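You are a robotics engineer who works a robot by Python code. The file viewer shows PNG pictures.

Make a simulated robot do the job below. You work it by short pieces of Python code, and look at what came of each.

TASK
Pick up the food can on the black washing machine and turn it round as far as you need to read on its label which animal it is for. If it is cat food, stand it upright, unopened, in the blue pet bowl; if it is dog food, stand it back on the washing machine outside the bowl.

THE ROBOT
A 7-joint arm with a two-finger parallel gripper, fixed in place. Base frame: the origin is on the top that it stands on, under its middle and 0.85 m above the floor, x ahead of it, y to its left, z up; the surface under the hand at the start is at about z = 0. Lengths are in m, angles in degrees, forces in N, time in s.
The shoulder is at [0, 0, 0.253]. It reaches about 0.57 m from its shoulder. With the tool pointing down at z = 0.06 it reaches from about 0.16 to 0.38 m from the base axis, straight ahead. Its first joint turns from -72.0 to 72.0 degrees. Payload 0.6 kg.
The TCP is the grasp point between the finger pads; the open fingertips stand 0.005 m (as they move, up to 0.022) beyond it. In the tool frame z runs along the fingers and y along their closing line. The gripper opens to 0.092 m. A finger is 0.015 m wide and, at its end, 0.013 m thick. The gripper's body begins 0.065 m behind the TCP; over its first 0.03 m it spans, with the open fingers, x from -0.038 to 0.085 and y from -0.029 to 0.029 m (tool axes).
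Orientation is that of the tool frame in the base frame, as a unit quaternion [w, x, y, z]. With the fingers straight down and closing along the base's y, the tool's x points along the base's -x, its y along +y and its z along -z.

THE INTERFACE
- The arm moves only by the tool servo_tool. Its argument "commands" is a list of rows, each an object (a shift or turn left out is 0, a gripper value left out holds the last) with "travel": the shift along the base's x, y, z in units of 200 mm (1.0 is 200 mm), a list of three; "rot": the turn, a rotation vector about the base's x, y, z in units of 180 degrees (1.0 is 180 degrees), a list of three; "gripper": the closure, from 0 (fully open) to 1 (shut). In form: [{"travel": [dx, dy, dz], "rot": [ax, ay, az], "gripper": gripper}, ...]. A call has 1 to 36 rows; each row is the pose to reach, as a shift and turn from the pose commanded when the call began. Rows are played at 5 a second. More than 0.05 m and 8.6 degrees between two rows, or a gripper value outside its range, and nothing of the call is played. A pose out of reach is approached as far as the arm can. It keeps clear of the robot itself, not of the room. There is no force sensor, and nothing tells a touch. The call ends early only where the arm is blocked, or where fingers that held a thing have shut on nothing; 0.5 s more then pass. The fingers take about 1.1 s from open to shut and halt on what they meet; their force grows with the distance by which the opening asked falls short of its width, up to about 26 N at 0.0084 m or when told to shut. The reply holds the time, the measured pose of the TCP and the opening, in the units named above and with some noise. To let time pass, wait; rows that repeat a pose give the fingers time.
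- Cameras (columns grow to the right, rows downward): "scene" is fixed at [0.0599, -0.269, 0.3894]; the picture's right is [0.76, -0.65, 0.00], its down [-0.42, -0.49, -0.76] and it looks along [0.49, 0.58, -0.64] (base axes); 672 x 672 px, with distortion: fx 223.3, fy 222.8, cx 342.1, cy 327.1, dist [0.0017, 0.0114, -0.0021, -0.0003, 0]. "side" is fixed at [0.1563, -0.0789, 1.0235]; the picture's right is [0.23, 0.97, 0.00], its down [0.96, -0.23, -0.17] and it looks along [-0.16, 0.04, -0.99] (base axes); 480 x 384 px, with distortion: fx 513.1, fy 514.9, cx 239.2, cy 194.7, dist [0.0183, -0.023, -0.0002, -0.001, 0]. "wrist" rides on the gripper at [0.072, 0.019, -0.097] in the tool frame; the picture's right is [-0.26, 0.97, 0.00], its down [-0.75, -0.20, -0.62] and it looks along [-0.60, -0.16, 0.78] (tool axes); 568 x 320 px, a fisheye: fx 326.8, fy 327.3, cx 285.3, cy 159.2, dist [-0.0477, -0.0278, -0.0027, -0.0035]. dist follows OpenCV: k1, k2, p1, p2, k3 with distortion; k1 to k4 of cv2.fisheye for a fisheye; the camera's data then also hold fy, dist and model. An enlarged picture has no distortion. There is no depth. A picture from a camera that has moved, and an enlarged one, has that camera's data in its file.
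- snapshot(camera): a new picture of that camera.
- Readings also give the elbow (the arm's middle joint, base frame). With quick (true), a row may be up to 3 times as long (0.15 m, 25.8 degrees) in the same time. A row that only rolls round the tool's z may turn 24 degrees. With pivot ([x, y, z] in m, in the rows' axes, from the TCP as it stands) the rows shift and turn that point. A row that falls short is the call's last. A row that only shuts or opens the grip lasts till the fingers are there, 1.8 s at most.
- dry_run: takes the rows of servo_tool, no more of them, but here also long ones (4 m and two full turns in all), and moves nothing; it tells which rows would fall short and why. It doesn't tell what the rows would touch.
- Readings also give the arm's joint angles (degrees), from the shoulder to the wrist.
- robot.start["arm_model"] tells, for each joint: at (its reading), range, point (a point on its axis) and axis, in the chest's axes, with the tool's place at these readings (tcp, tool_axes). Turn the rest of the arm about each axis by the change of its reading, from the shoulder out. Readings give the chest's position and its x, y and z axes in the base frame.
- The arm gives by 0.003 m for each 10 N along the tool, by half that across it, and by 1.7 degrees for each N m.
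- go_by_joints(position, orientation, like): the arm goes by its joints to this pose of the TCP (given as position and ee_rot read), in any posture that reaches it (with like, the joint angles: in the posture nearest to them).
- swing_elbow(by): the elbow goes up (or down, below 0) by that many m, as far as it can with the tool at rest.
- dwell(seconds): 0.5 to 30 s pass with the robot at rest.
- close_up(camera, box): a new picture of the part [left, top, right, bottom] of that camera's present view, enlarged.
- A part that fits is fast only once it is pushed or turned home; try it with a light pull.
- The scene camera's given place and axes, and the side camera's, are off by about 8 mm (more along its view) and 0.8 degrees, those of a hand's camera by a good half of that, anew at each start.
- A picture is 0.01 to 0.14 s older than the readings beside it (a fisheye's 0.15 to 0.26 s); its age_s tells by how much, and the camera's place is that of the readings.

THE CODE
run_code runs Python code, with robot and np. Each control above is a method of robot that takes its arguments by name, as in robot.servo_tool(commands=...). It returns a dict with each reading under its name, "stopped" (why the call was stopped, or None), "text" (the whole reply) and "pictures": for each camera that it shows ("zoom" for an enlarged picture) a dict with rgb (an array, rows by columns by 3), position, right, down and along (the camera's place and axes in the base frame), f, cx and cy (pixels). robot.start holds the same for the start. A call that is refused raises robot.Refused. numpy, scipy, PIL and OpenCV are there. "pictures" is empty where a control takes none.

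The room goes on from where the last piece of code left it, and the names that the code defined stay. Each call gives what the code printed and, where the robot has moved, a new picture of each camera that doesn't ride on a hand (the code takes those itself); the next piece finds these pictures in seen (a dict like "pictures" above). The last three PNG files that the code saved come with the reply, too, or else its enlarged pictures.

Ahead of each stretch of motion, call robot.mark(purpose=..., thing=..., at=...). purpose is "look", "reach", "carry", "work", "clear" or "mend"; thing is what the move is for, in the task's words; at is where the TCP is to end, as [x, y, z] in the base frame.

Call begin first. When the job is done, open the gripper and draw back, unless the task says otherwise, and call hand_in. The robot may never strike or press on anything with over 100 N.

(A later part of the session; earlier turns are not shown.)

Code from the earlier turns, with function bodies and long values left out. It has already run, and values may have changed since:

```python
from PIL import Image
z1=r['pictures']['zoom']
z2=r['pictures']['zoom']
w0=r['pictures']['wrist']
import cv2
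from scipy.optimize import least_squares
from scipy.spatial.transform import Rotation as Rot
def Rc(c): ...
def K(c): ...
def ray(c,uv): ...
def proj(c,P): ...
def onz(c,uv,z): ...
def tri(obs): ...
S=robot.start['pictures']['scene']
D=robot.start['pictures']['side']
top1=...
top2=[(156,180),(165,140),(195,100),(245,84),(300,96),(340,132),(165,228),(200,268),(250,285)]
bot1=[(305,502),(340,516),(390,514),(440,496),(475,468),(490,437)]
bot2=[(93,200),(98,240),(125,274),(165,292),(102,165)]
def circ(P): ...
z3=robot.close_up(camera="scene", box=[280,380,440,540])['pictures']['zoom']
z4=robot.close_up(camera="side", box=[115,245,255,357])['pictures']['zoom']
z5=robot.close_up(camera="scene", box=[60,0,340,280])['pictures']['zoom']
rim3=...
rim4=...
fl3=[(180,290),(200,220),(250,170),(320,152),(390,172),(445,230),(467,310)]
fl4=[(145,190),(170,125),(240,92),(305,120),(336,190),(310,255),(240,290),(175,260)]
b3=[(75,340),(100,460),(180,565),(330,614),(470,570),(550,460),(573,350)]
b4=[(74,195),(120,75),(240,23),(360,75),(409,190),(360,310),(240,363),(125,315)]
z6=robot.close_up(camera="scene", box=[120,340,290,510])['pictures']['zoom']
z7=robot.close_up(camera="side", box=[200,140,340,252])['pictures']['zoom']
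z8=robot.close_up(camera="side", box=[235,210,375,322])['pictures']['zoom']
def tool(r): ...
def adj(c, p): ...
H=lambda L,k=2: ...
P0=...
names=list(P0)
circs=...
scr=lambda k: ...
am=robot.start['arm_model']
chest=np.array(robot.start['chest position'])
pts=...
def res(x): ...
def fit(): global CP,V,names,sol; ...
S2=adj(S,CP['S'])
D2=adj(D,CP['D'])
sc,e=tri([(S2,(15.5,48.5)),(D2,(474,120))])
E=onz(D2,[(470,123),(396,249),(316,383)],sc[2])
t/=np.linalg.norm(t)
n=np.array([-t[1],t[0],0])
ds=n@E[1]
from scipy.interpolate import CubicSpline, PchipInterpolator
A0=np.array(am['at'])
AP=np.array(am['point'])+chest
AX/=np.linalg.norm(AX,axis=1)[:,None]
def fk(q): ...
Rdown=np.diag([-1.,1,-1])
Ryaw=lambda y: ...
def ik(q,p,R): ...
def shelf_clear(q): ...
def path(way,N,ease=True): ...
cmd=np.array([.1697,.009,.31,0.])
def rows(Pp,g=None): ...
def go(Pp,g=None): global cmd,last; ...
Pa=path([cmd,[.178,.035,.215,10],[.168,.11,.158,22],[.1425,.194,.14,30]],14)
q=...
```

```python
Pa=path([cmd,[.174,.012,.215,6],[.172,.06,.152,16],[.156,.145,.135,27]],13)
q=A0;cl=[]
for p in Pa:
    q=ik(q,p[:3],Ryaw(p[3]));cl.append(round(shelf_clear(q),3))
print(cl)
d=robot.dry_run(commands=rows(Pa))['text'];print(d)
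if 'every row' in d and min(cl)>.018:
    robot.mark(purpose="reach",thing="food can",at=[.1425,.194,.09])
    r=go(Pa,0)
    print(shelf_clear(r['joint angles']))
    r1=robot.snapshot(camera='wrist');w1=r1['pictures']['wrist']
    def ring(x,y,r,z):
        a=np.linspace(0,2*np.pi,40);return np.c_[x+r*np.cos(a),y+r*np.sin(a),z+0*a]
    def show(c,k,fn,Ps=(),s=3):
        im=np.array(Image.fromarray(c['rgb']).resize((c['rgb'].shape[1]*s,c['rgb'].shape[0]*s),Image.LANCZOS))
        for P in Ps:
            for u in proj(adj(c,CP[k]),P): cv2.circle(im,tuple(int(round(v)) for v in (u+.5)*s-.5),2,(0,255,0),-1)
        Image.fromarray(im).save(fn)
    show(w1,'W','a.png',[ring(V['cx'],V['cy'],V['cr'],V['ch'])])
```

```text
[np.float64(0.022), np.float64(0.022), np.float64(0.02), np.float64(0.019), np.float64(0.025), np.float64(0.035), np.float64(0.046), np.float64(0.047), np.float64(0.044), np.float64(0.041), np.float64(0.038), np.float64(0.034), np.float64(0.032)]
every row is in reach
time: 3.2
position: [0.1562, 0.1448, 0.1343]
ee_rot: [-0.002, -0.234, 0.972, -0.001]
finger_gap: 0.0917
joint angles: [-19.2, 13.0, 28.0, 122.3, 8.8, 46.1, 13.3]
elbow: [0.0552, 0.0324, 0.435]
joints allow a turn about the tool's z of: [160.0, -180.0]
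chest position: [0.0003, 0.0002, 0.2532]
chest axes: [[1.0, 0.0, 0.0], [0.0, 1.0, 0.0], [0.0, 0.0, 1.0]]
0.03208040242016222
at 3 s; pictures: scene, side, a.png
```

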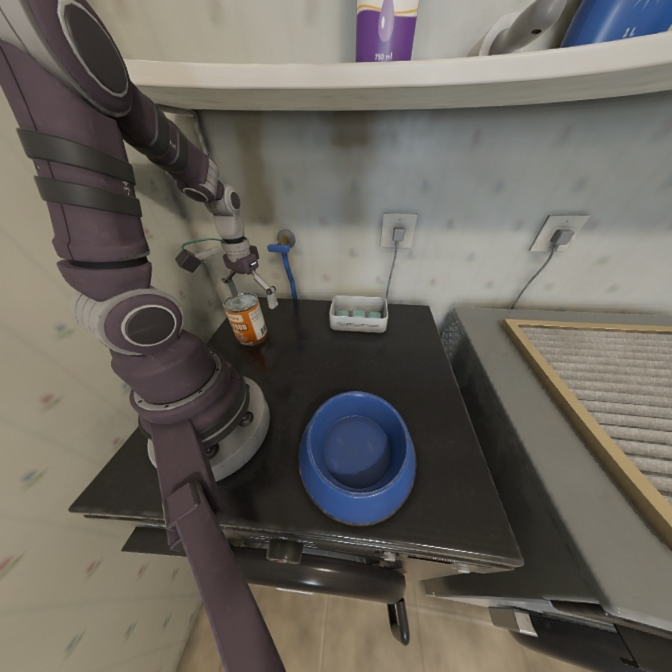

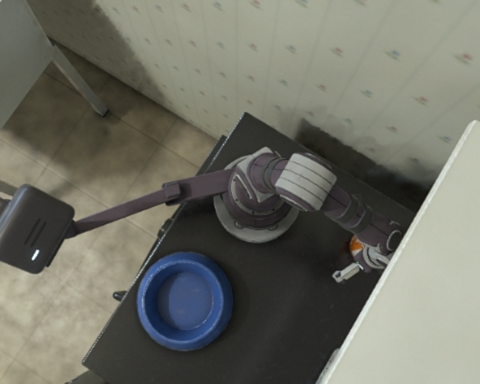

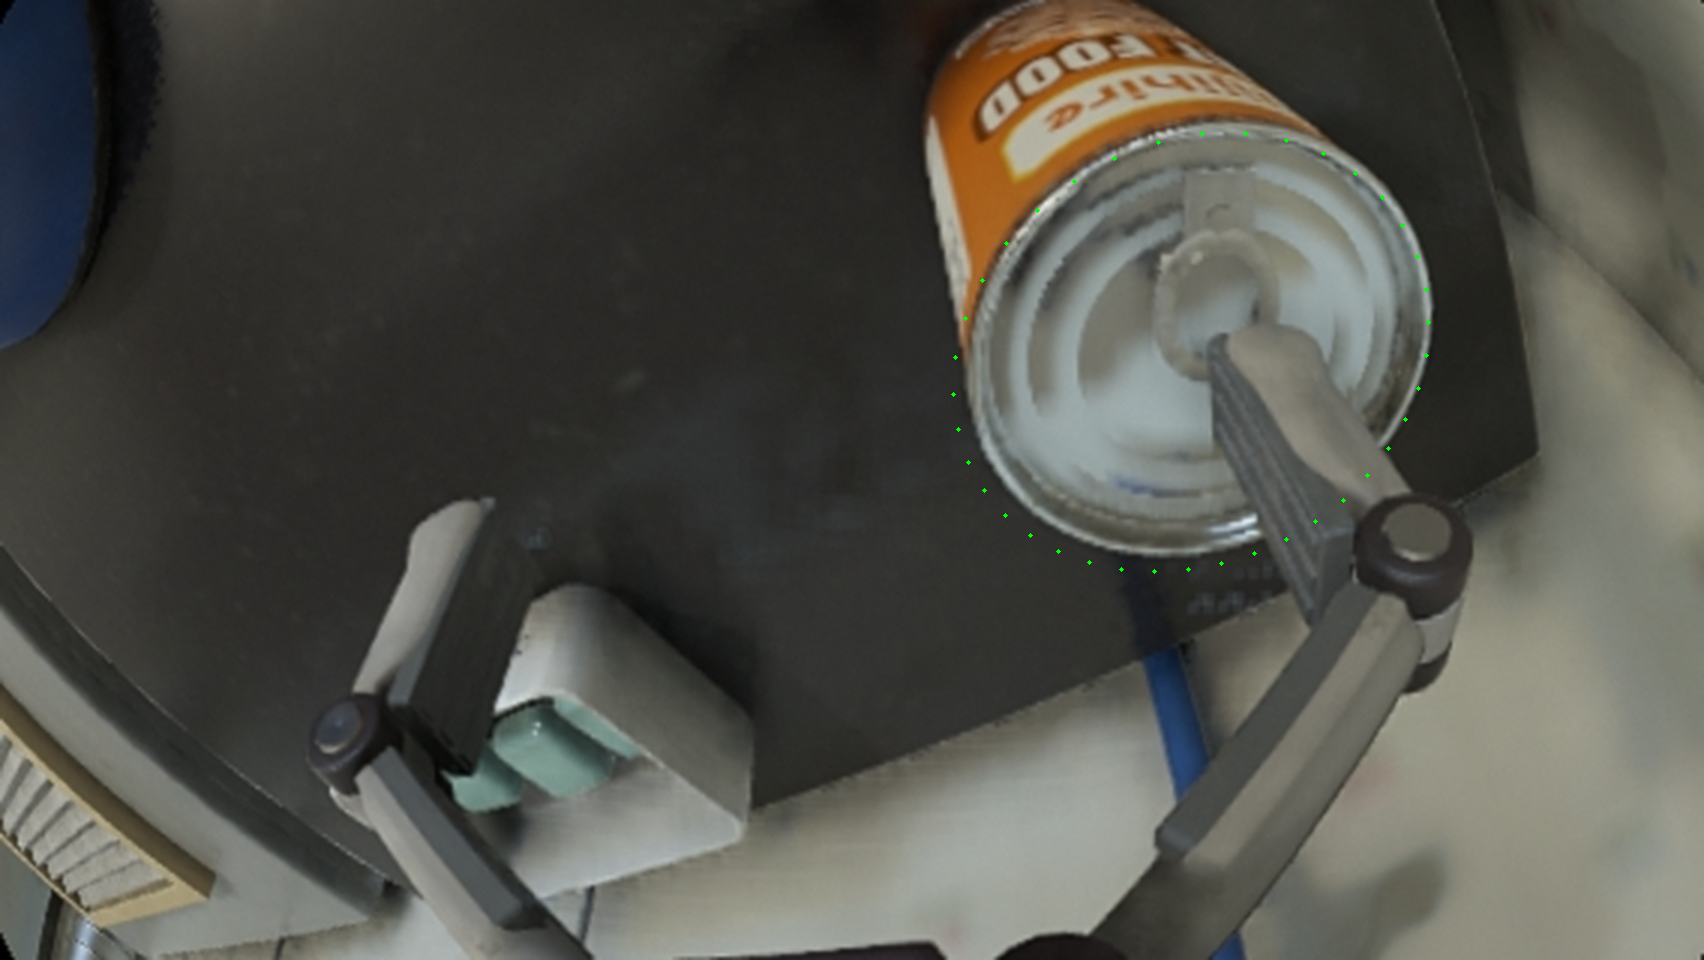

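```python
circs.append(('W',w1,H([(971,370),(990,270),(1060,185),(1150,137),(1240,125),(1340,155),(1410,235),(1428,320),(1400,415),(1250,540),(1170,552),(1080,535),(1000,470)],3),lambda v:(v['cx'],v['cy'],v['cr'],v['ch'])))
pts.append(('W',w1,H((1217,213),3),lambda v:(v['rvx'],v['rvy'],v['rvz'])))
pts.append(('W',w1,H((1216,305),3),lambda v:(v['rgx'],v['rgy'],v['rvz'])))
p1,R1=tool(r1)
P0['kz']=-.0354;P0['ky']=.058;P0['kx']=.009
pts.append(('W',w1,H((1417,532),3),lambda v:p1+R1@[v['kx'],v['ky'],v['kz']]))
pts.append(('W',w1,H((337,727),3),lambda v:p1+R1@[v['kx'],-v['ky'],v['kz']]))
ps,Rs=tool(robot.start)
pts.append(('S',z5,(543,463),lambda v:ps+Rs@[0,-v['ky'],v['kz']]))
pts.append(('D',z8,H((172,561)),lambda v:ps+Rs@[0,-v['ky'],v['kz']]))
fit()
z9=robot.close_up(camera="scene", box=[160,190,320,350])['pictures']['zoom']
T=[p1+R1@[0,s*.046,.005] for s in (1,-1)]+[p1+R1@[0,s*V['ky'],V['kz']] for s in (1,-1)]
show(w1,'W','a.png',[ring(V['cx'],V['cy'],V['cr'],V['ch']),T],2);show(z9,'S','b.png',[ring(V['cx'],V['cy'],V['cr'],V['ch']),T],2)
```

```text
Traceback (most recent call last):
  File "code8", line 4, in <module>
    p1,R1=tool(r1)
          ~~~~^^^^
  File "code5", line 2, in tool
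    q=r['ee_rot'];return np.array(r['position']),Rot.from_quat([q[1],q[2],q[3],q[0]]).as_matrix()
      ~^^^^^^^^^^
KeyError: 'ee_rot'
at 3 s; pictures: none, as the robot has not moved
```

```python
p1,R1=tool(last)
P0['kz']=-.0354;P0['ky']=.058;P0['kx']=.009
pts.append(('W',w1,H((1417,532),3),lambda v:p1+R1@[v['kx'],v['ky'],v['kz']]))
pts.append(('W',w1,H((337,727),3),lambda v:p1+R1@[v['kx'],-v['ky'],v['kz']]))
ps,Rs=tool(robot.start)
pts.append(('S',z5,(543,463),lambda v:ps+Rs@[0,-v['ky'],v['kz']]))
pts.append(('D',z8,H((172,561)),lambda v:ps+Rs@[0,-v['ky'],v['kz']]))
fit()
z9=robot.close_up(camera="scene", box=[160,190,320,350])['pictures']['zoom']
T=[p1+R1@[0,s*.046,.005] for s in (1,-1)]+[p1+R1@[0,s*V['ky'],V['kz']] for s in (1,-1)]
show(w1,'W','a.png',[ring(V['cx'],V['cy'],V['cr'],V['ch']),T],2);show(z9,'S','b.png',[ring(V['cx'],V['cy'],V['cr'],V['ch']),T],2)
```

```text
{'S': array([-0.001 ,  0.0053, -0.0156,  0.0065,  0.0115,  0.0049]), 'D': array([ 0.0036, -0.0027, -0.0042, -0.0083, -0.0021,  0.0111]), 'W': array([ 0.0003, -0.0013,  0.0032, -0.0122, -0.0093,  0.0007])}
{'cx': (0.1406, 0.001), 'cy': (0.1966, 0.001), 'cr': (0.0377, 0.0003), 'ch': (0.1096, 0.001), 'crb': (0.0384, 0.0008), 'bx': (0.1604, 0.0011), 'by': (-0.1798, 0.0009), 'brb': (0.0952, 0.0005), 'brr': (0.0717, 0.0004), 'bh': (0.0588, 0.0015), 'brf': (0.0544, 0.0004), 'bf': (0.0105, 0.0018), 'pr': (0.0839, 0.0009), 'sr': (0.0464, 0.0003), 'sh': (0.1539, 0.0015), 'sa': (-0.4855, 0.0077), 'rvx': (0.1188, 0.0009), 'rvy': (0.1887, 0.0011), 'rvz': (0.1075, 0.0012), 'rgx': (0.133, 0.001), 'rgy': (0.1938, 0.0011), 'm1x': (0.2304, 0.0023), 'm1y': (-0.3976, 0.0024), 'm2x': (0.6139, 0.0047), 'm2y': (-0.0121, 0.0031), 'kz': (-0.0359, 0.0013), 'ky': (0.0562, 0.0008), 'j5': (0.0204, 0.0057), 'kx': (0.0102, 0.0014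)}
rms 0.7804005631243556 2.8929556844514632
at 3 s; pictures: a.png, b.png
```

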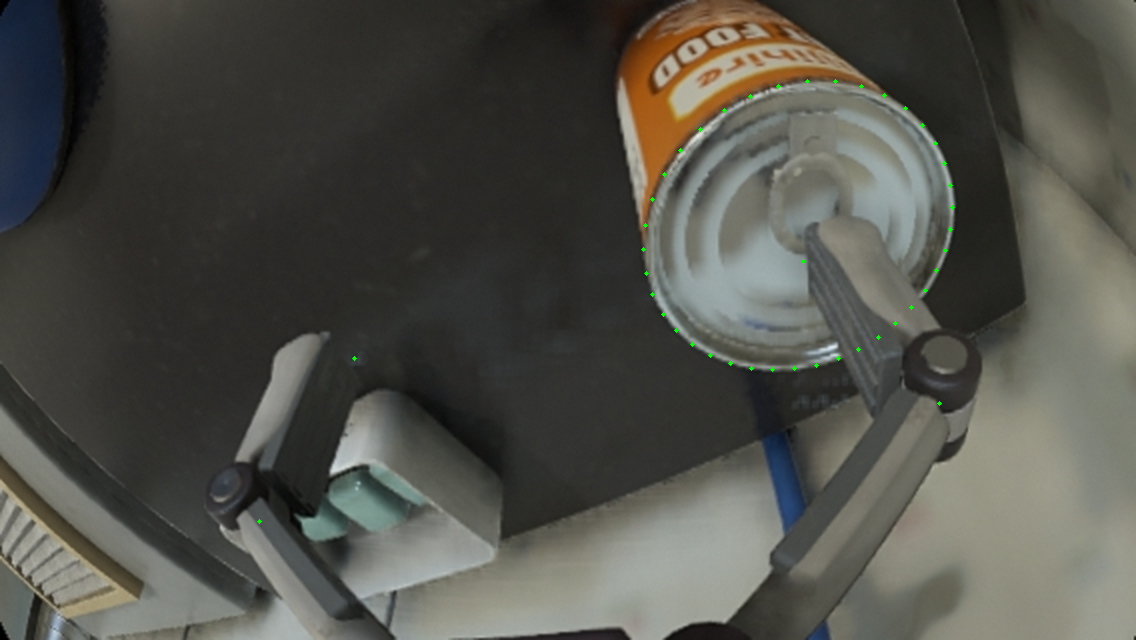

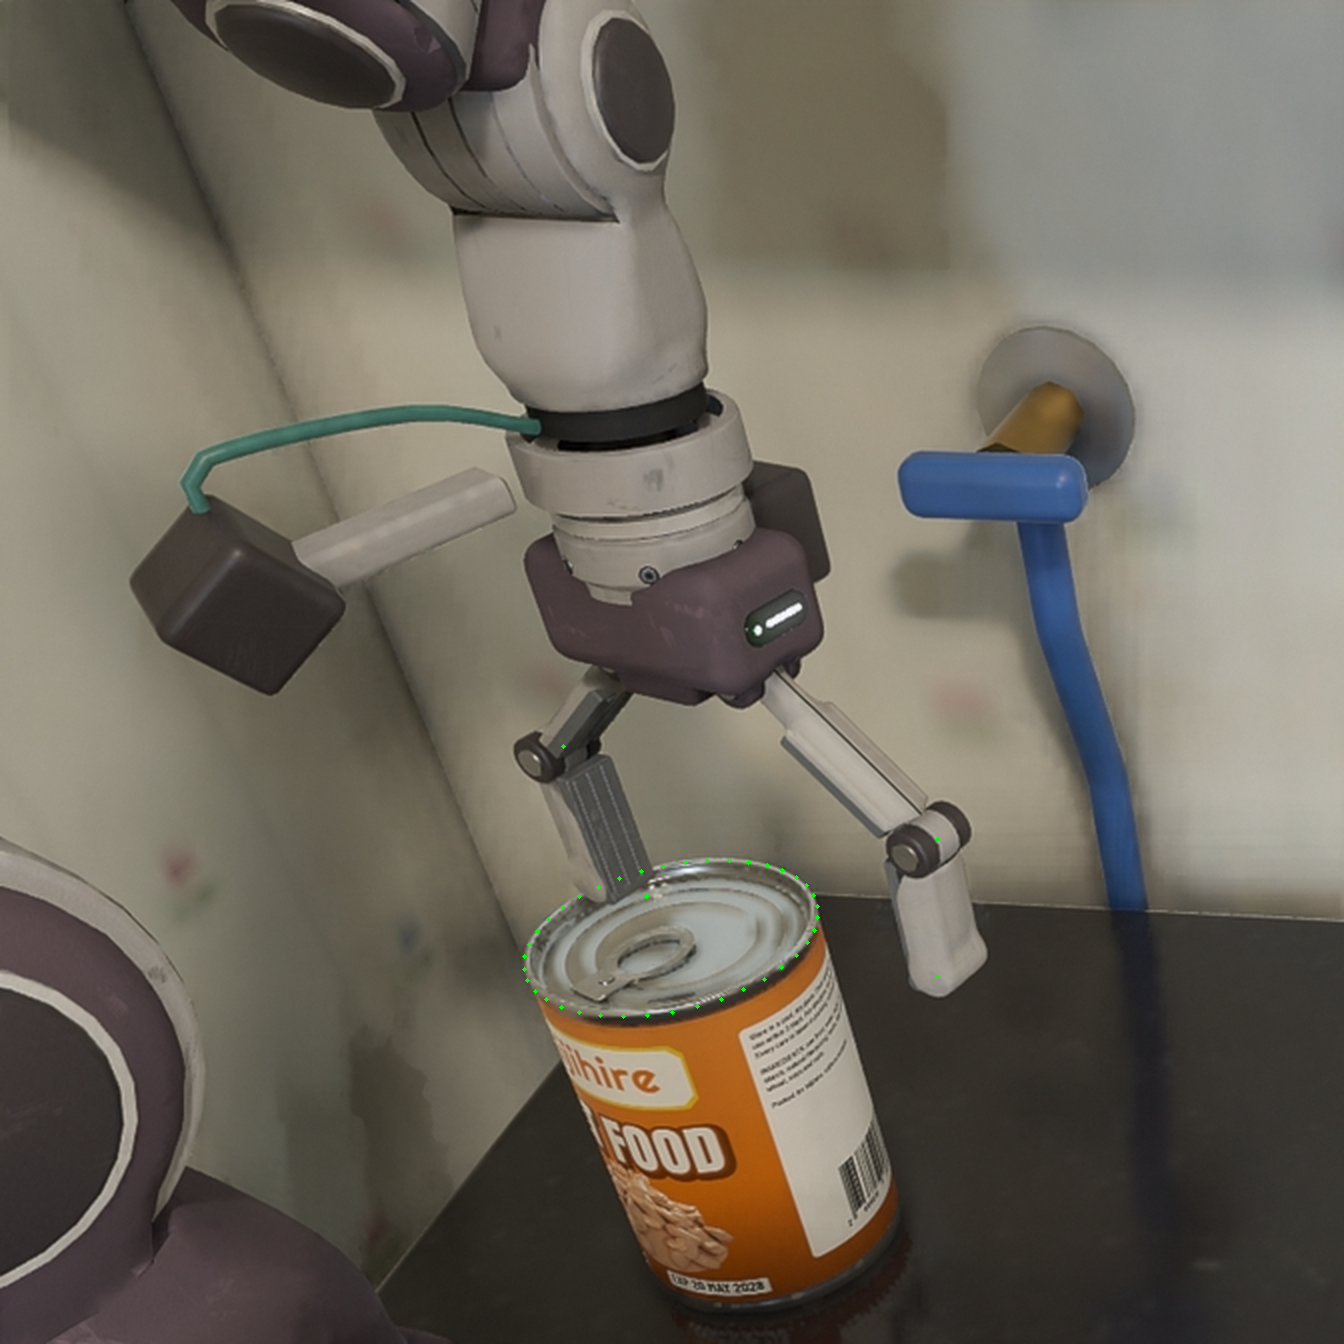

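```python
cx,cy=.1408,.1964
Pb=path([cmd,[.1425,.191,.131,29.5],[cx,cy,.119,30],[cx,cy,.090,30]],10)
print(Pb)
d=robot.dry_run(commands=rows(Pb))['text'];print(d)
if 'every row' in d:
    robot.mark(purpose="reach",thing="food can",at=[cx,cy,.09])
    r=go(Pb,0)
    w2=robot.snapshot(camera='wrist')['pictures']['wrist']
    z9=robot.close_up(camera="scene", box=[180,240,300,360])['pictures']['zoom']
    show(w2,'W','a.png',[ring(V['cx'],V['cy'],V['cr'],V['ch'])],2);show(z9,'S','b.png',[ring(V['cx'],V['cy'],V['cr'],V['ch'])],1)
```

```text
[[ 0.1541  0.1514  0.135  27.2967]
 [ 0.1514  0.1608  0.1348 27.7435]
 [ 0.1484  0.1713  0.1342 28.2741]
 [ 0.1455  0.1812  0.1332 28.8311]
 [ 0.143   0.1893  0.1315 29.3705]
 [ 0.1411  0.1955  0.1238 29.9119]
 [ 0.1408  0.1964  0.1126 30.    ]
 [ 0.1408  0.1964  0.1029 30.    ]
 [ 0.1408  0.1964  0.0951 30.    ]
 [ 0.1408  0.1964  0.09   30.    ]]
every row is in reach
time: 5.7
position: [0.1394, 0.1943, 0.0889]
ee_rot: [-0.001, -0.256, 0.967, -0.003]
finger_gap: 0.0917
joint angles: [-33.1, 30.7, 30.2, 114.7, 18.9, 36.9, 18.4]
elbow: [0.0885, 0.0717, 0.4047]
joints allow a turn about the tool's z of: [160.0, -190.0]
chest position: [0.0003, 0.0002, 0.2532]
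chest axes: [[1.0, 0.0, 0.0], [0.0, 1.0, 0.0], [0.0, 0.0, 1.0]]
at 6 s; pictures: scene, side, a.png, b.png
```

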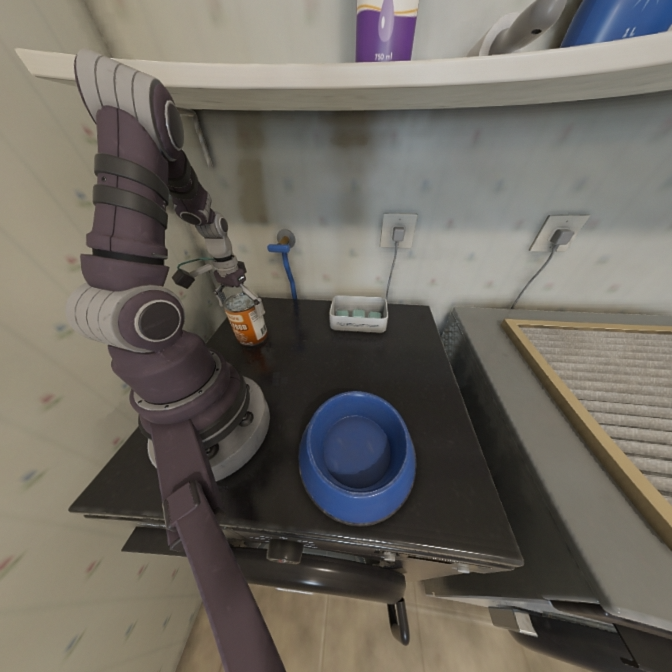

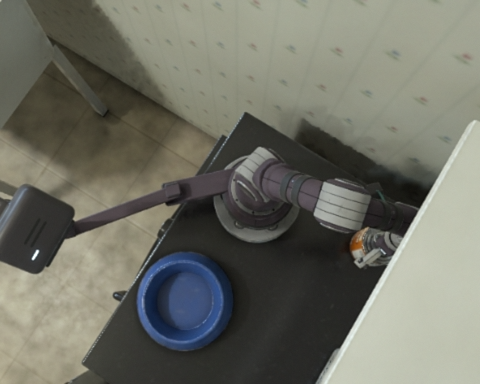

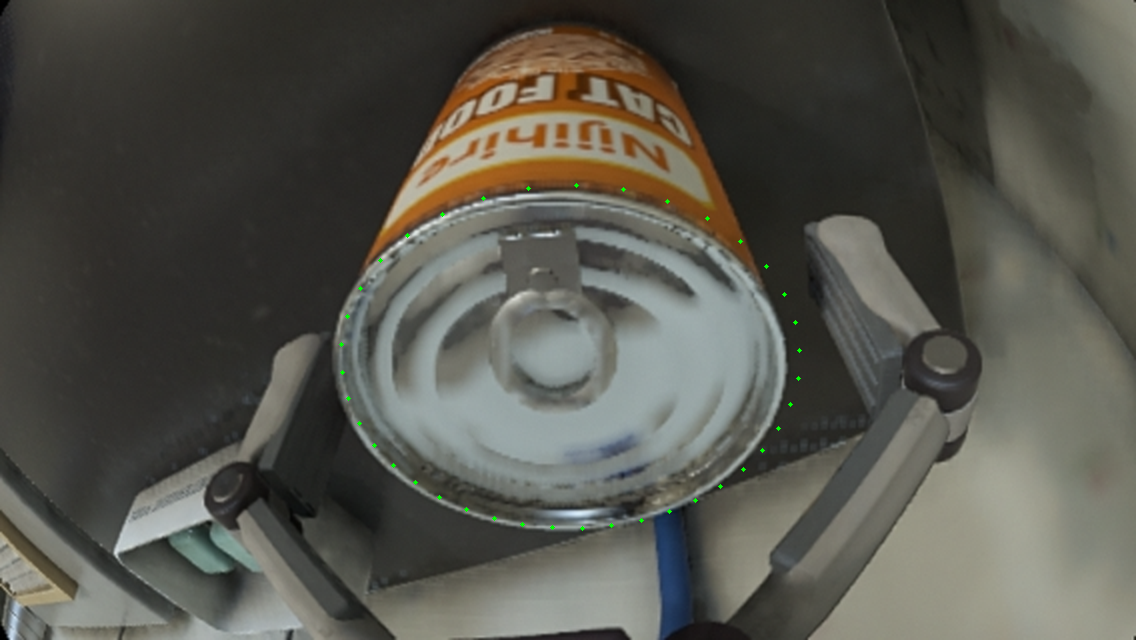

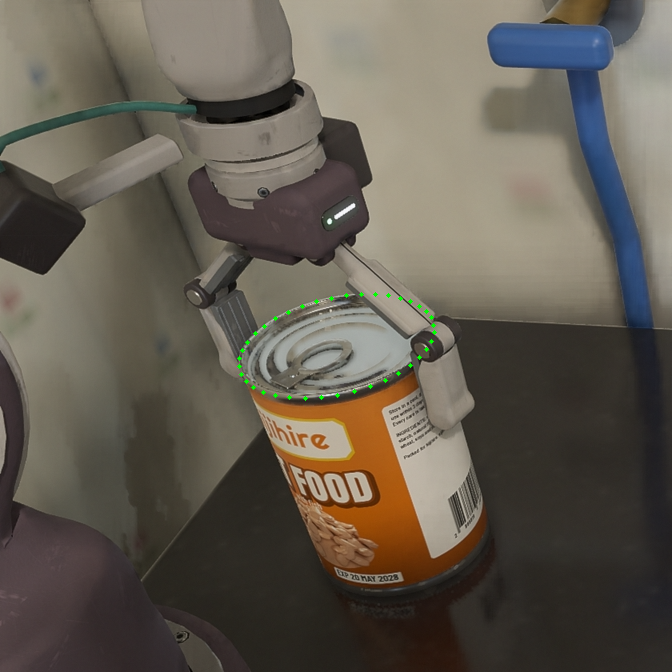

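```python
robot.mark(purpose="reach",thing="food can",at=[cx,cy,.09])
r=go([cmd.copy()],1)
grasp=r
if .068<r['finger_gap']<.079:
    Pc=path([cmd,[cx+.002,cy-.002,.112,32],[.175,.14,.13,52],[.205,.06,.14,70]],12)
    q=r['joint angles'];cl=[]
    for p in Pc:
        q=ik(q,p[:3],Ryaw(p[3]));cl.append(round(float(shelf_clear(q)),3))
    d=robot.dry_run(commands=rows(Pc))['text'];print(d,cl)
    if 'every row' in d and min(cl)>.018:
        robot.mark(purpose="work",thing="food can: lift and turn to read its label",at=Pc[-1,:3].tolist())
        r=go(Pc)
w3=robot.snapshot(camera='wrist')['pictures']['wrist']
z9=robot.close_up(camera="scene", box=[225,230,385,390])['pictures']['zoom']
show(w3,'W','a.png',[],2);show(z9,'S','b.png',[],1)
```

```text
time: 6.9
position: [0.1397, 0.1946, 0.0888]
ee_rot: [0.001, -0.258, 0.966, -0.002]
finger_gap: 0.0742
joint angles: [-33.1, 30.6, 30.2, 114.9, 18.9, 36.5, 18.2]
elbow: [0.0885, 0.0709, 0.404]
joints allow a turn about the tool's z of: [160.0, -190.0]
chest position: [0.0003, 0.0002, 0.2532]
chest axes: [[1.0, 0.0, 0.0], [0.0, 1.0, 0.0], [0.0, 0.0, 1.0]]
every row is in reach [0.031, 0.029, 0.028, 0.028, 0.029, 0.03, 0.031, 0.033, 0.034, 0.037, 0.039, 0.04]
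time: 9.4
position: [0.1938, 0.0946, 0.1359]
ee_rot: [0.001, -0.522, 0.853, 0.001]
finger_gap: 0.0182
joint angles: [-12.6, 12.4, 15.8, 121.2, 4.6, 46.7, -38.2]
elbow: [0.0615, 0.021, 0.4314]
joints allow a turn about the tool's z of: [210.0, -130.0]
chest position: [0.0003, 0.0002, 0.2532]
chest axes: [[1.0, 0.0, 0.0], [0.0, 1.0, 0.0], [0.0, 0.0, 1.0]]
stopped in row 9: the held thing left the tool; the commanded pose is now the measured one
at 10 s; pictures: scene, side, a.png, b.png
```

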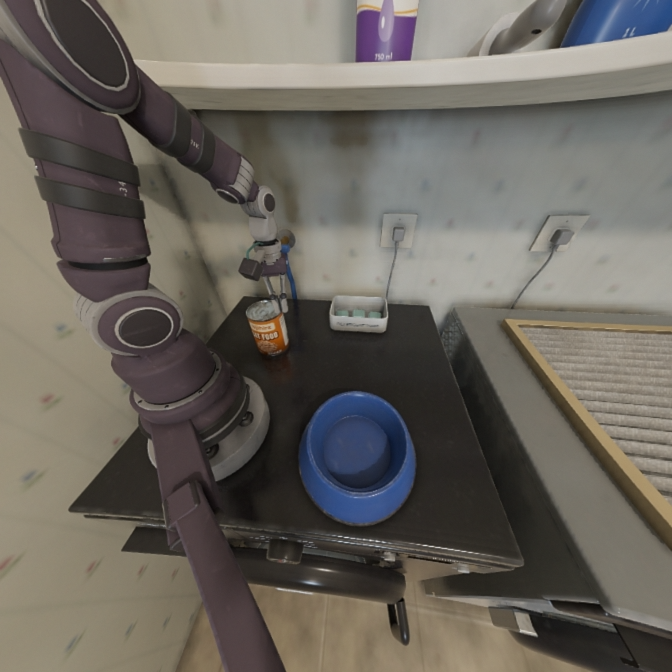

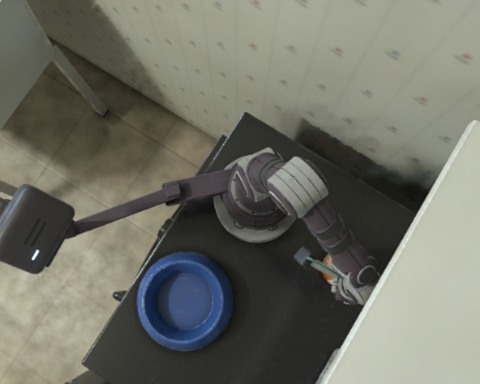

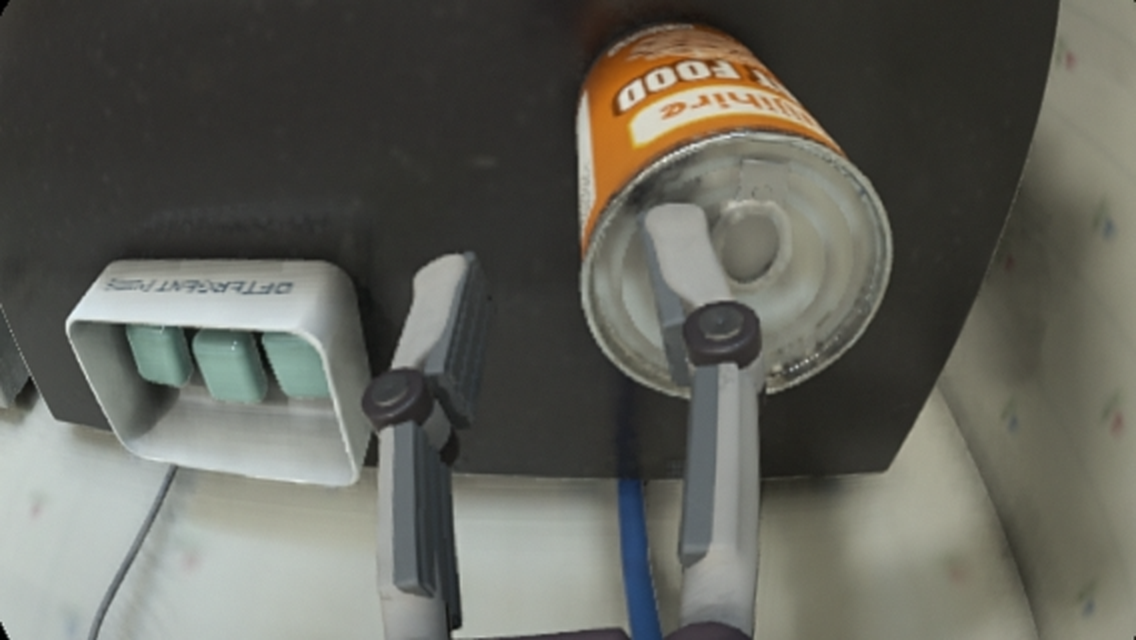

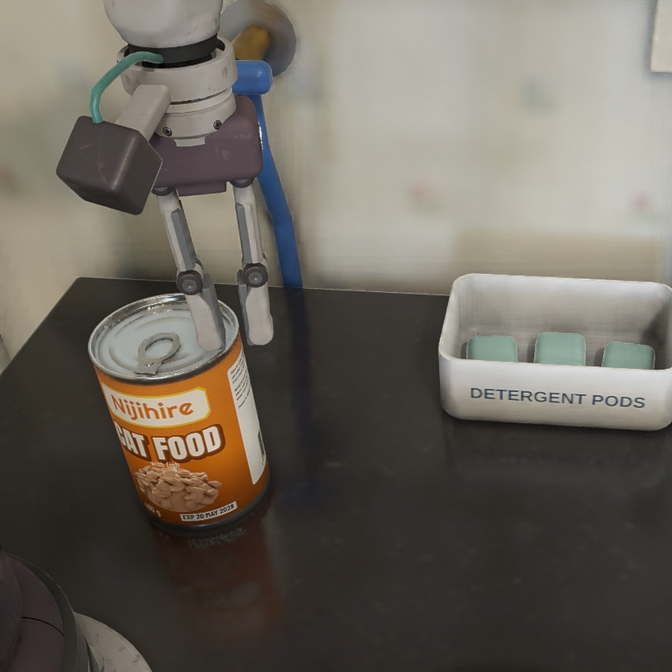

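```python
print(Pc)
p3,R3=tool(last)
w3=robot.snapshot(camera='wrist')['pictures']['wrist']
W3=adj(w3,CP['W'])
rimw=H([(584,290),(600,222),(660,160),(740,133),(820,146),(872,190),(890,250),(872,315),(825,365),(780,391),(660,388),(605,345)])
for z in (.106,.11,.114): print('wrist',z,circ(onz(W3,rimw,z)))
Z9=adj(z9,CP['S'])
print('scene',circ(onz(Z9,[(89,347),(105,320),(140,301),(175,295),(238,325),(225,355),(190,373),(150,380),(110,374)],.1096)),circ(onz(Z9,[(152,521),(190,534),(235,524),(262,503)],0.001)))
rv=onz(W3,H((762,191)),.1075)[0];print('rivet',rv,onz(Z9,(149,366),.1075))
# finger geometry in tool frame (open), on plane x=+0.0075
W1=adj(w1,CP['W'])
def intool(c,p,R,uv,x=.0075):
    o=R.T@(c['position']-p);d=ray(c,uv)@R;return o+d*((x-o[0])/d[:,0])[:,None]
print(intool(W1,p1,R1,H([(1212,340),(1322,535),(1157,835),(1345,585),(493,500),(415,705),(530,915),(375,762)],3)))
print(intool(W3,p3,R3,H([(641,215),(665,325),(722,321),(472,254),(440,375),(390,395)])))
pg,Rg=tool(grasp)
W2=adj(w2,CP['W'])
for z in (.106,.11):print('before grip',circ(onz(W2,H([(338,350),(365,280),(450,215),(560,194),(680,218),(760,285),(785,365),(755,445),(670,508),(560,526),(440,497),(365,432)]),z)),pg)
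za=robot.close_up(camera="scene", box=[232,265,327,360])['pictures']['zoom']
show(za,'S','b.png',[],2);show(w3,'W','a.png',[],2)
```

```text
[[ 0.1412  0.1961  0.0995 30.5278]
 [ 0.1425  0.1947  0.111  31.7601]
 [ 0.146   0.19    0.1172 34.3975]
 [ 0.1537  0.1782  0.1223 39.2206]
 [ 0.164   0.1609  0.1263 45.3962]
 [ 0.1738  0.1425  0.1295 51.2807]
 [ 0.1815  0.1258  0.1326 55.9283]
 [ 0.1884  0.1091  0.1353 60.1233]
 [ 0.1944  0.0931  0.1374 63.7187]
 [ 0.1992  0.0789  0.1388 66.6004]
 [ 0.2028  0.0675  0.1396 68.7053]
 [ 0.205   0.06    0.14   70.    ]]
wrist 0.106 (array([0.1689, 0.1337, 0.0386]), np.float64(0.0009654114416865131))
wrist 0.11 (array([0.168 , 0.1307, 0.0374]), np.float64(0.0009342176703028005))
wrist 0.114 (array([0.1672, 0.1277, 0.0361]), np.float64(0.0009030238989974973))
scene (array([0.168 , 0.1309, 0.0377]), np.float64(0.001050135218373681)) (array([0.1669, 0.1284, 0.0372]), np.float64(2.069141583696532e-05))
rivet [0.1522 0.1143 0.1075] [[0.1513 0.1144 0.1075]]
[[ 0.0075  0.0473  0.0049]
 [ 0.0075  0.0476 -0.0309]
 [ 0.0075  0.0254 -0.0575]
 [ 0.0075  0.0475 -0.0376]
 [ 0.0075 -0.0484  0.0051]
 [ 0.0075 -0.0482 -0.031 ]
 [ 0.0075 -0.0264 -0.058 ]
 [ 0.0075 -0.0514 -0.0389]]
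[[ 0.0075  0.0192  0.0182]
 [ 0.0075  0.0195 -0.0166]
 [ 0.0075  0.0281 -0.0185]
 [ 0.0075 -0.016   0.0184]
 [ 0.0075 -0.0172 -0.0176]
 [ 0.0075 -0.0259 -0.0201]]
before grip (array([0.1447, 0.1964, 0.0385]), np.float64(0.0005783258762034199)) [0.1397 0.1946 0.0888]
before grip (array([0.1408, 0.1954, 0.0365]), np.float64(0.0005488162764903728)) [0.1397 0.1946 0.0888]
at 10 s; pictures: b.png, a.png
```

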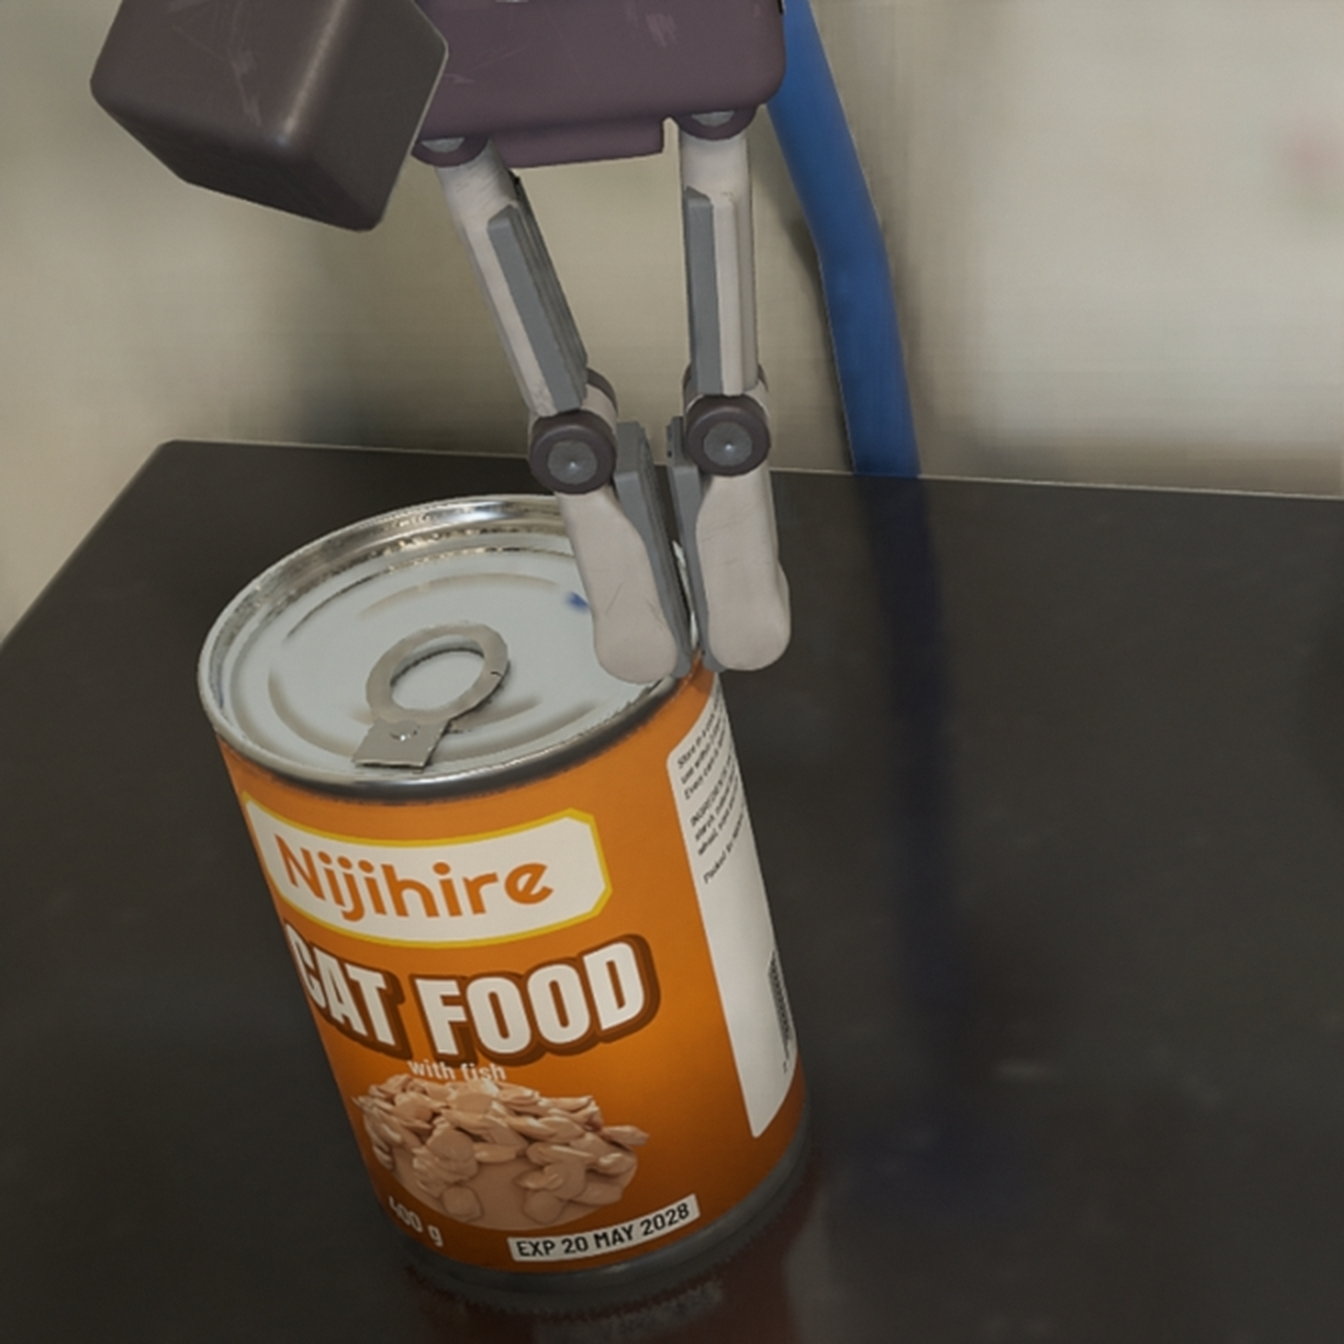

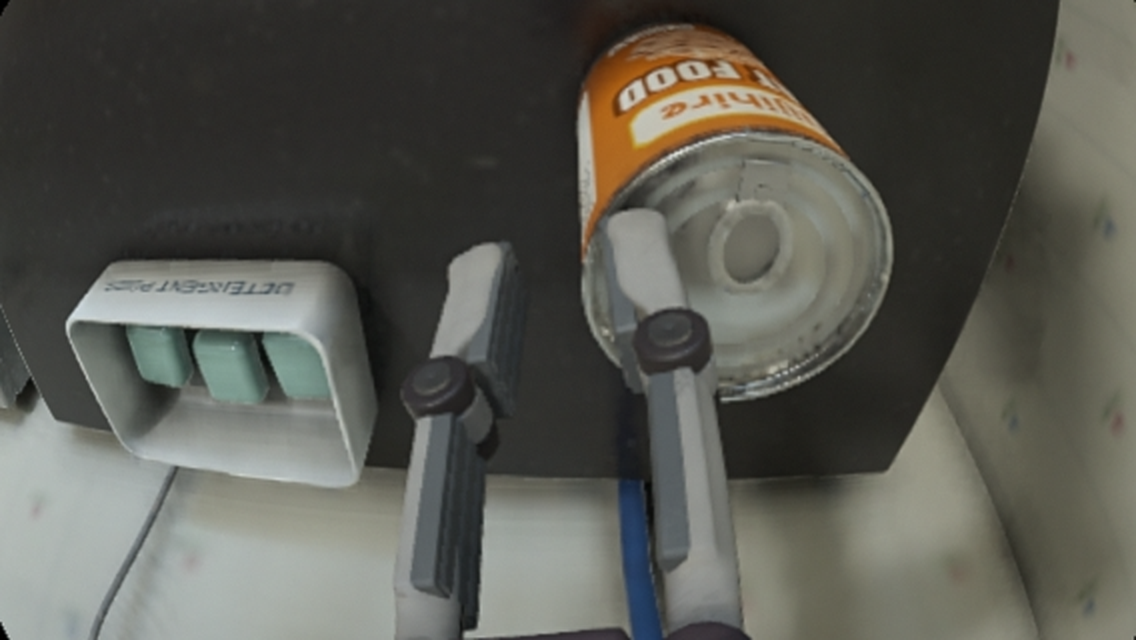

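```python
cmd=np.array([.1938,.0946,.1359,62.93])
cx,cy=.1685,.1310
Pd=path([cmd,[.186,.105,.139,54],[cx,cy,.130,35]],8)
d=robot.dry_run(commands=rows(Pd,0))['text'];print(d)
if 'every row' in d:
    robot.mark(purpose="mend",thing="food can",at=[cx,cy,.093])
    r=go(Pd,0)
    w4=robot.snapshot(camera='wrist')['pictures']['wrist']
    za=robot.close_up(camera="scene", box=[205,240,325,360])['pictures']['zoom']
    show(w4,'W','a.png',[ring(cx,cy,V['cr'],V['ch'])],3);show(za,'S','b.png',[ring(cx,cy,V['cr'],V['ch'])],1)
S2=adj(S,CP['S']);D2=adj(D,CP['D'])
print('mast knee',tri([(S2,(188,498)),(D2,(173,190))]))
for z in (.38,.42,.46):print(onz(D2,[(75,210),(42,272),(75,232)],z)[:,:2].ravel())
```

```text
every row is in reach
time: 11.8
position: [0.1682, 0.1321, 0.1309]
ee_rot: [0.0, -0.301, 0.954, 0.001]
finger_gap: 0.0919
joint angles: [-18.6, 13.5, 23.2, 122.6, 7.3, 44.6, 1.0]
elbow: [0.0558, 0.0291, 0.4327]
joints allow a turn about the tool's z of: [170.0, -170.0]
chest position: [0.0003, 0.0002, 0.2532]
chest axes: [[1.0, 0.0, 0.0], [0.0, 1.0, 0.0], [0.0, 0.0, 1.0]]
mast knee (array([-0.0271, -0.1483,  0.1439]), [np.float64(0.0023095173646859746), np.float64(0.002309517364685998)])
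[ 0.0179 -0.2554  0.0857 -0.308   0.0455 -0.26  ]
[ 0.0264 -0.2443  0.09   -0.2936  0.0523 -0.2486]
[ 0.0349 -0.2331  0.0943 -0.2793  0.0591 -0.2372]
at 12 s; pictures: scene, side, a.png, b.png
```

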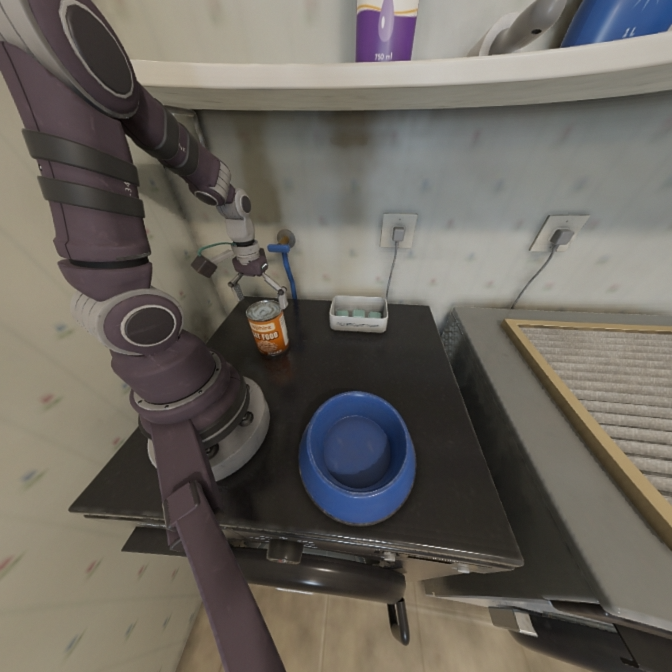

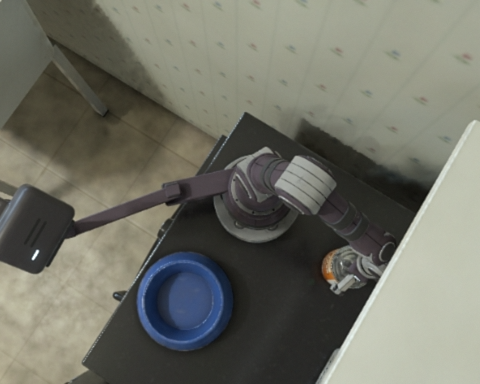

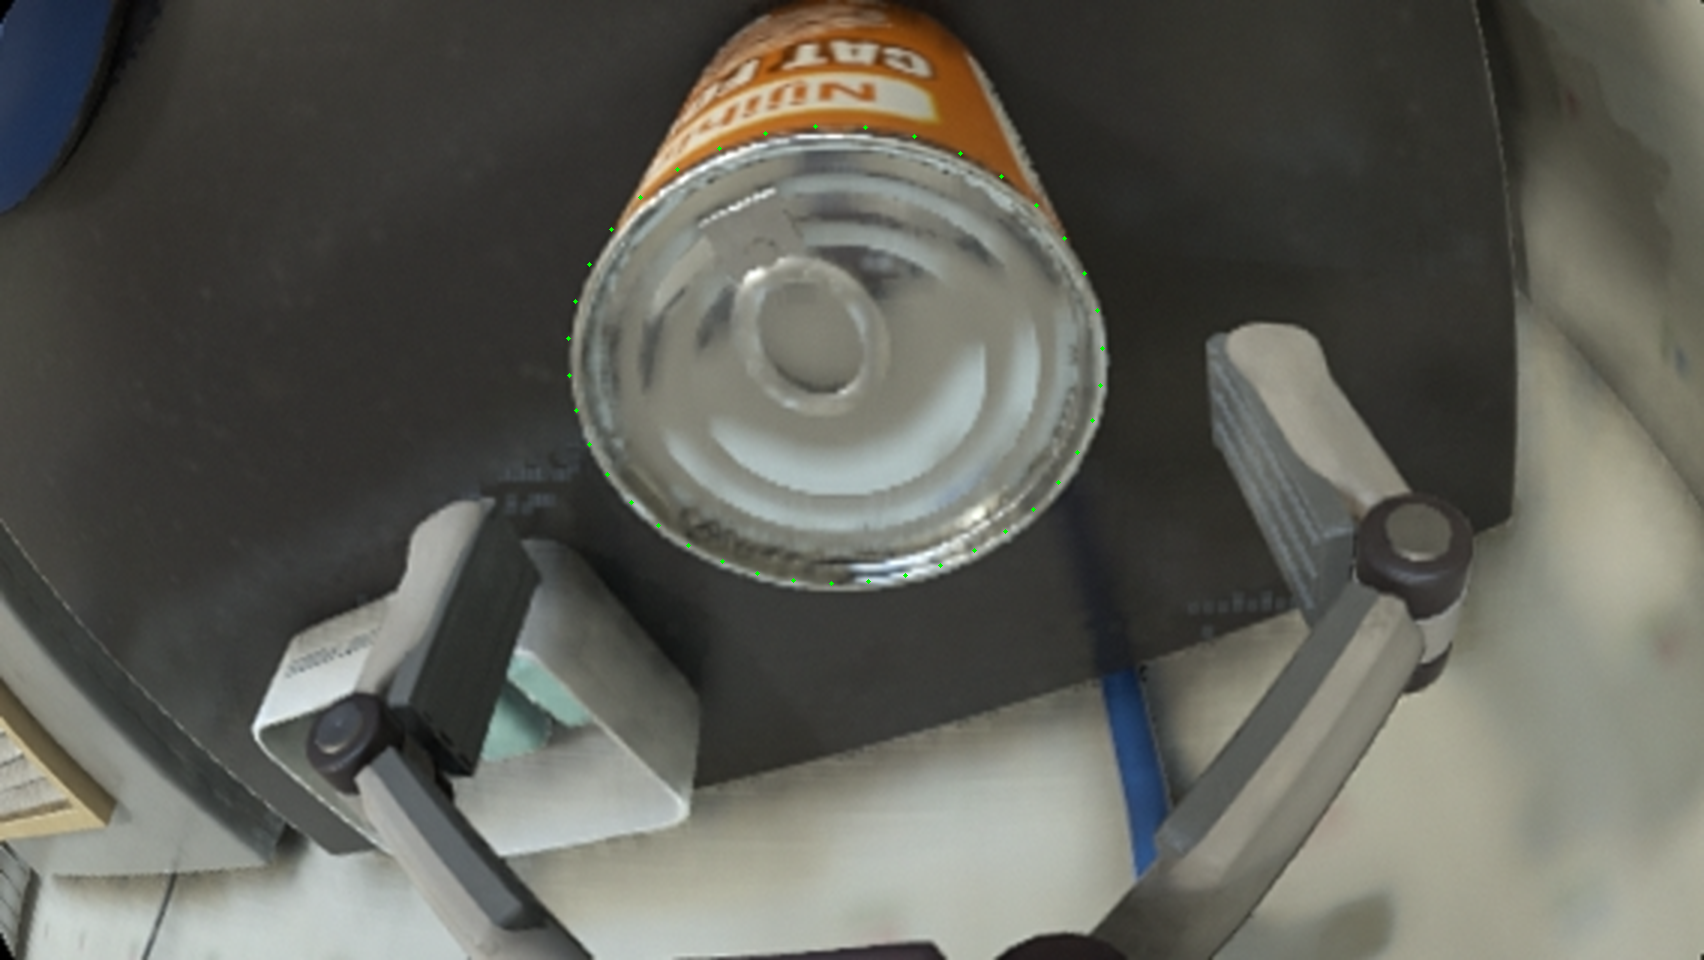

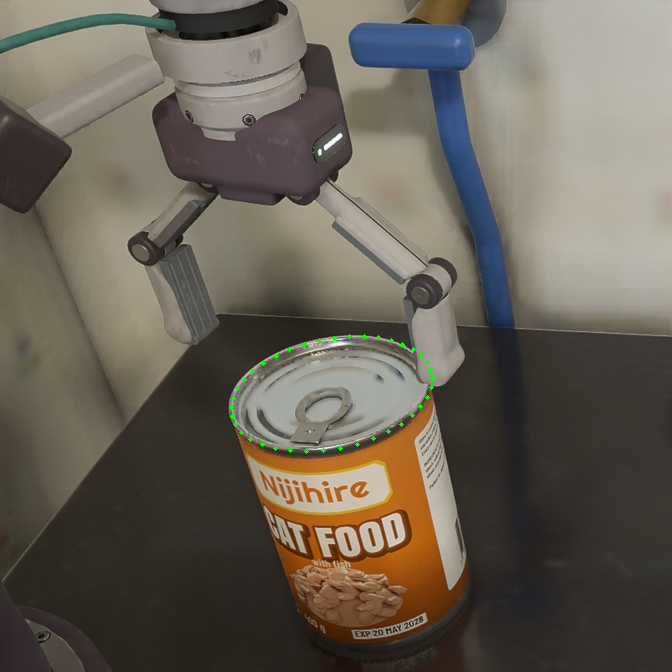

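```python
cx,cy=.1703,.1326
Pe=path([cmd,[cx,cy,.094,35]],5)
robot.mark(purpose="mend",thing="food can",at=[cx,cy,.094])
r=go(Pe,0)
w5=robot.snapshot(camera='wrist')['pictures']['wrist']
grasp=go([cmd.copy()],1)
w6=robot.snapshot(camera='wrist')['pictures']['wrist']
za=robot.close_up(camera="scene", box=[215,260,315,360])['pictures']['zoom']
show(w5,'W','c.png',[ring(.1695,.132,V['cr'],V['ch'])],2);show(w6,'W','a.png',[],3);show(za,'S','b.png',[],2)
```

```text
time: 13.3
position: [0.1705, 0.1327, 0.0947]
ee_rot: [0.0, -0.301, 0.954, 0.0]
finger_gap: 0.0919
joint angles: [-20.4, 22.2, 22.4, 124.4, 10.0, 34.5, 0.6]
elbow: [0.0783, 0.0393, 0.4222]
joints allow a turn about the tool's z of: [170.0, -170.0]
chest position: [0.0003, 0.0002, 0.2532]
chest axes: [[1.0, 0.0, 0.0], [0.0, 1.0, 0.0], [0.0, 0.0, 1.0]]
time: 14.5
position: [0.1706, 0.1325, 0.0949]
ee_rot: [0.0, -0.299, 0.954, 0.0]
finger_gap: 0.0742
joint angles: [-20.4, 22.2, 22.4, 124.4, 10.1, 34.5, 0.5]
elbow: [0.0783, 0.0393, 0.4222]
joints allow a turn about the tool's z of: [170.0, -170.0]
chest position: [0.0003, 0.0002, 0.2532]
chest axes: [[1.0, 0.0, 0.0], [0.0, 1.0, 0.0], [0.0, 0.0, 1.0]]
at 15 s; pictures: scene, side, c.png, a.png, b.png
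```

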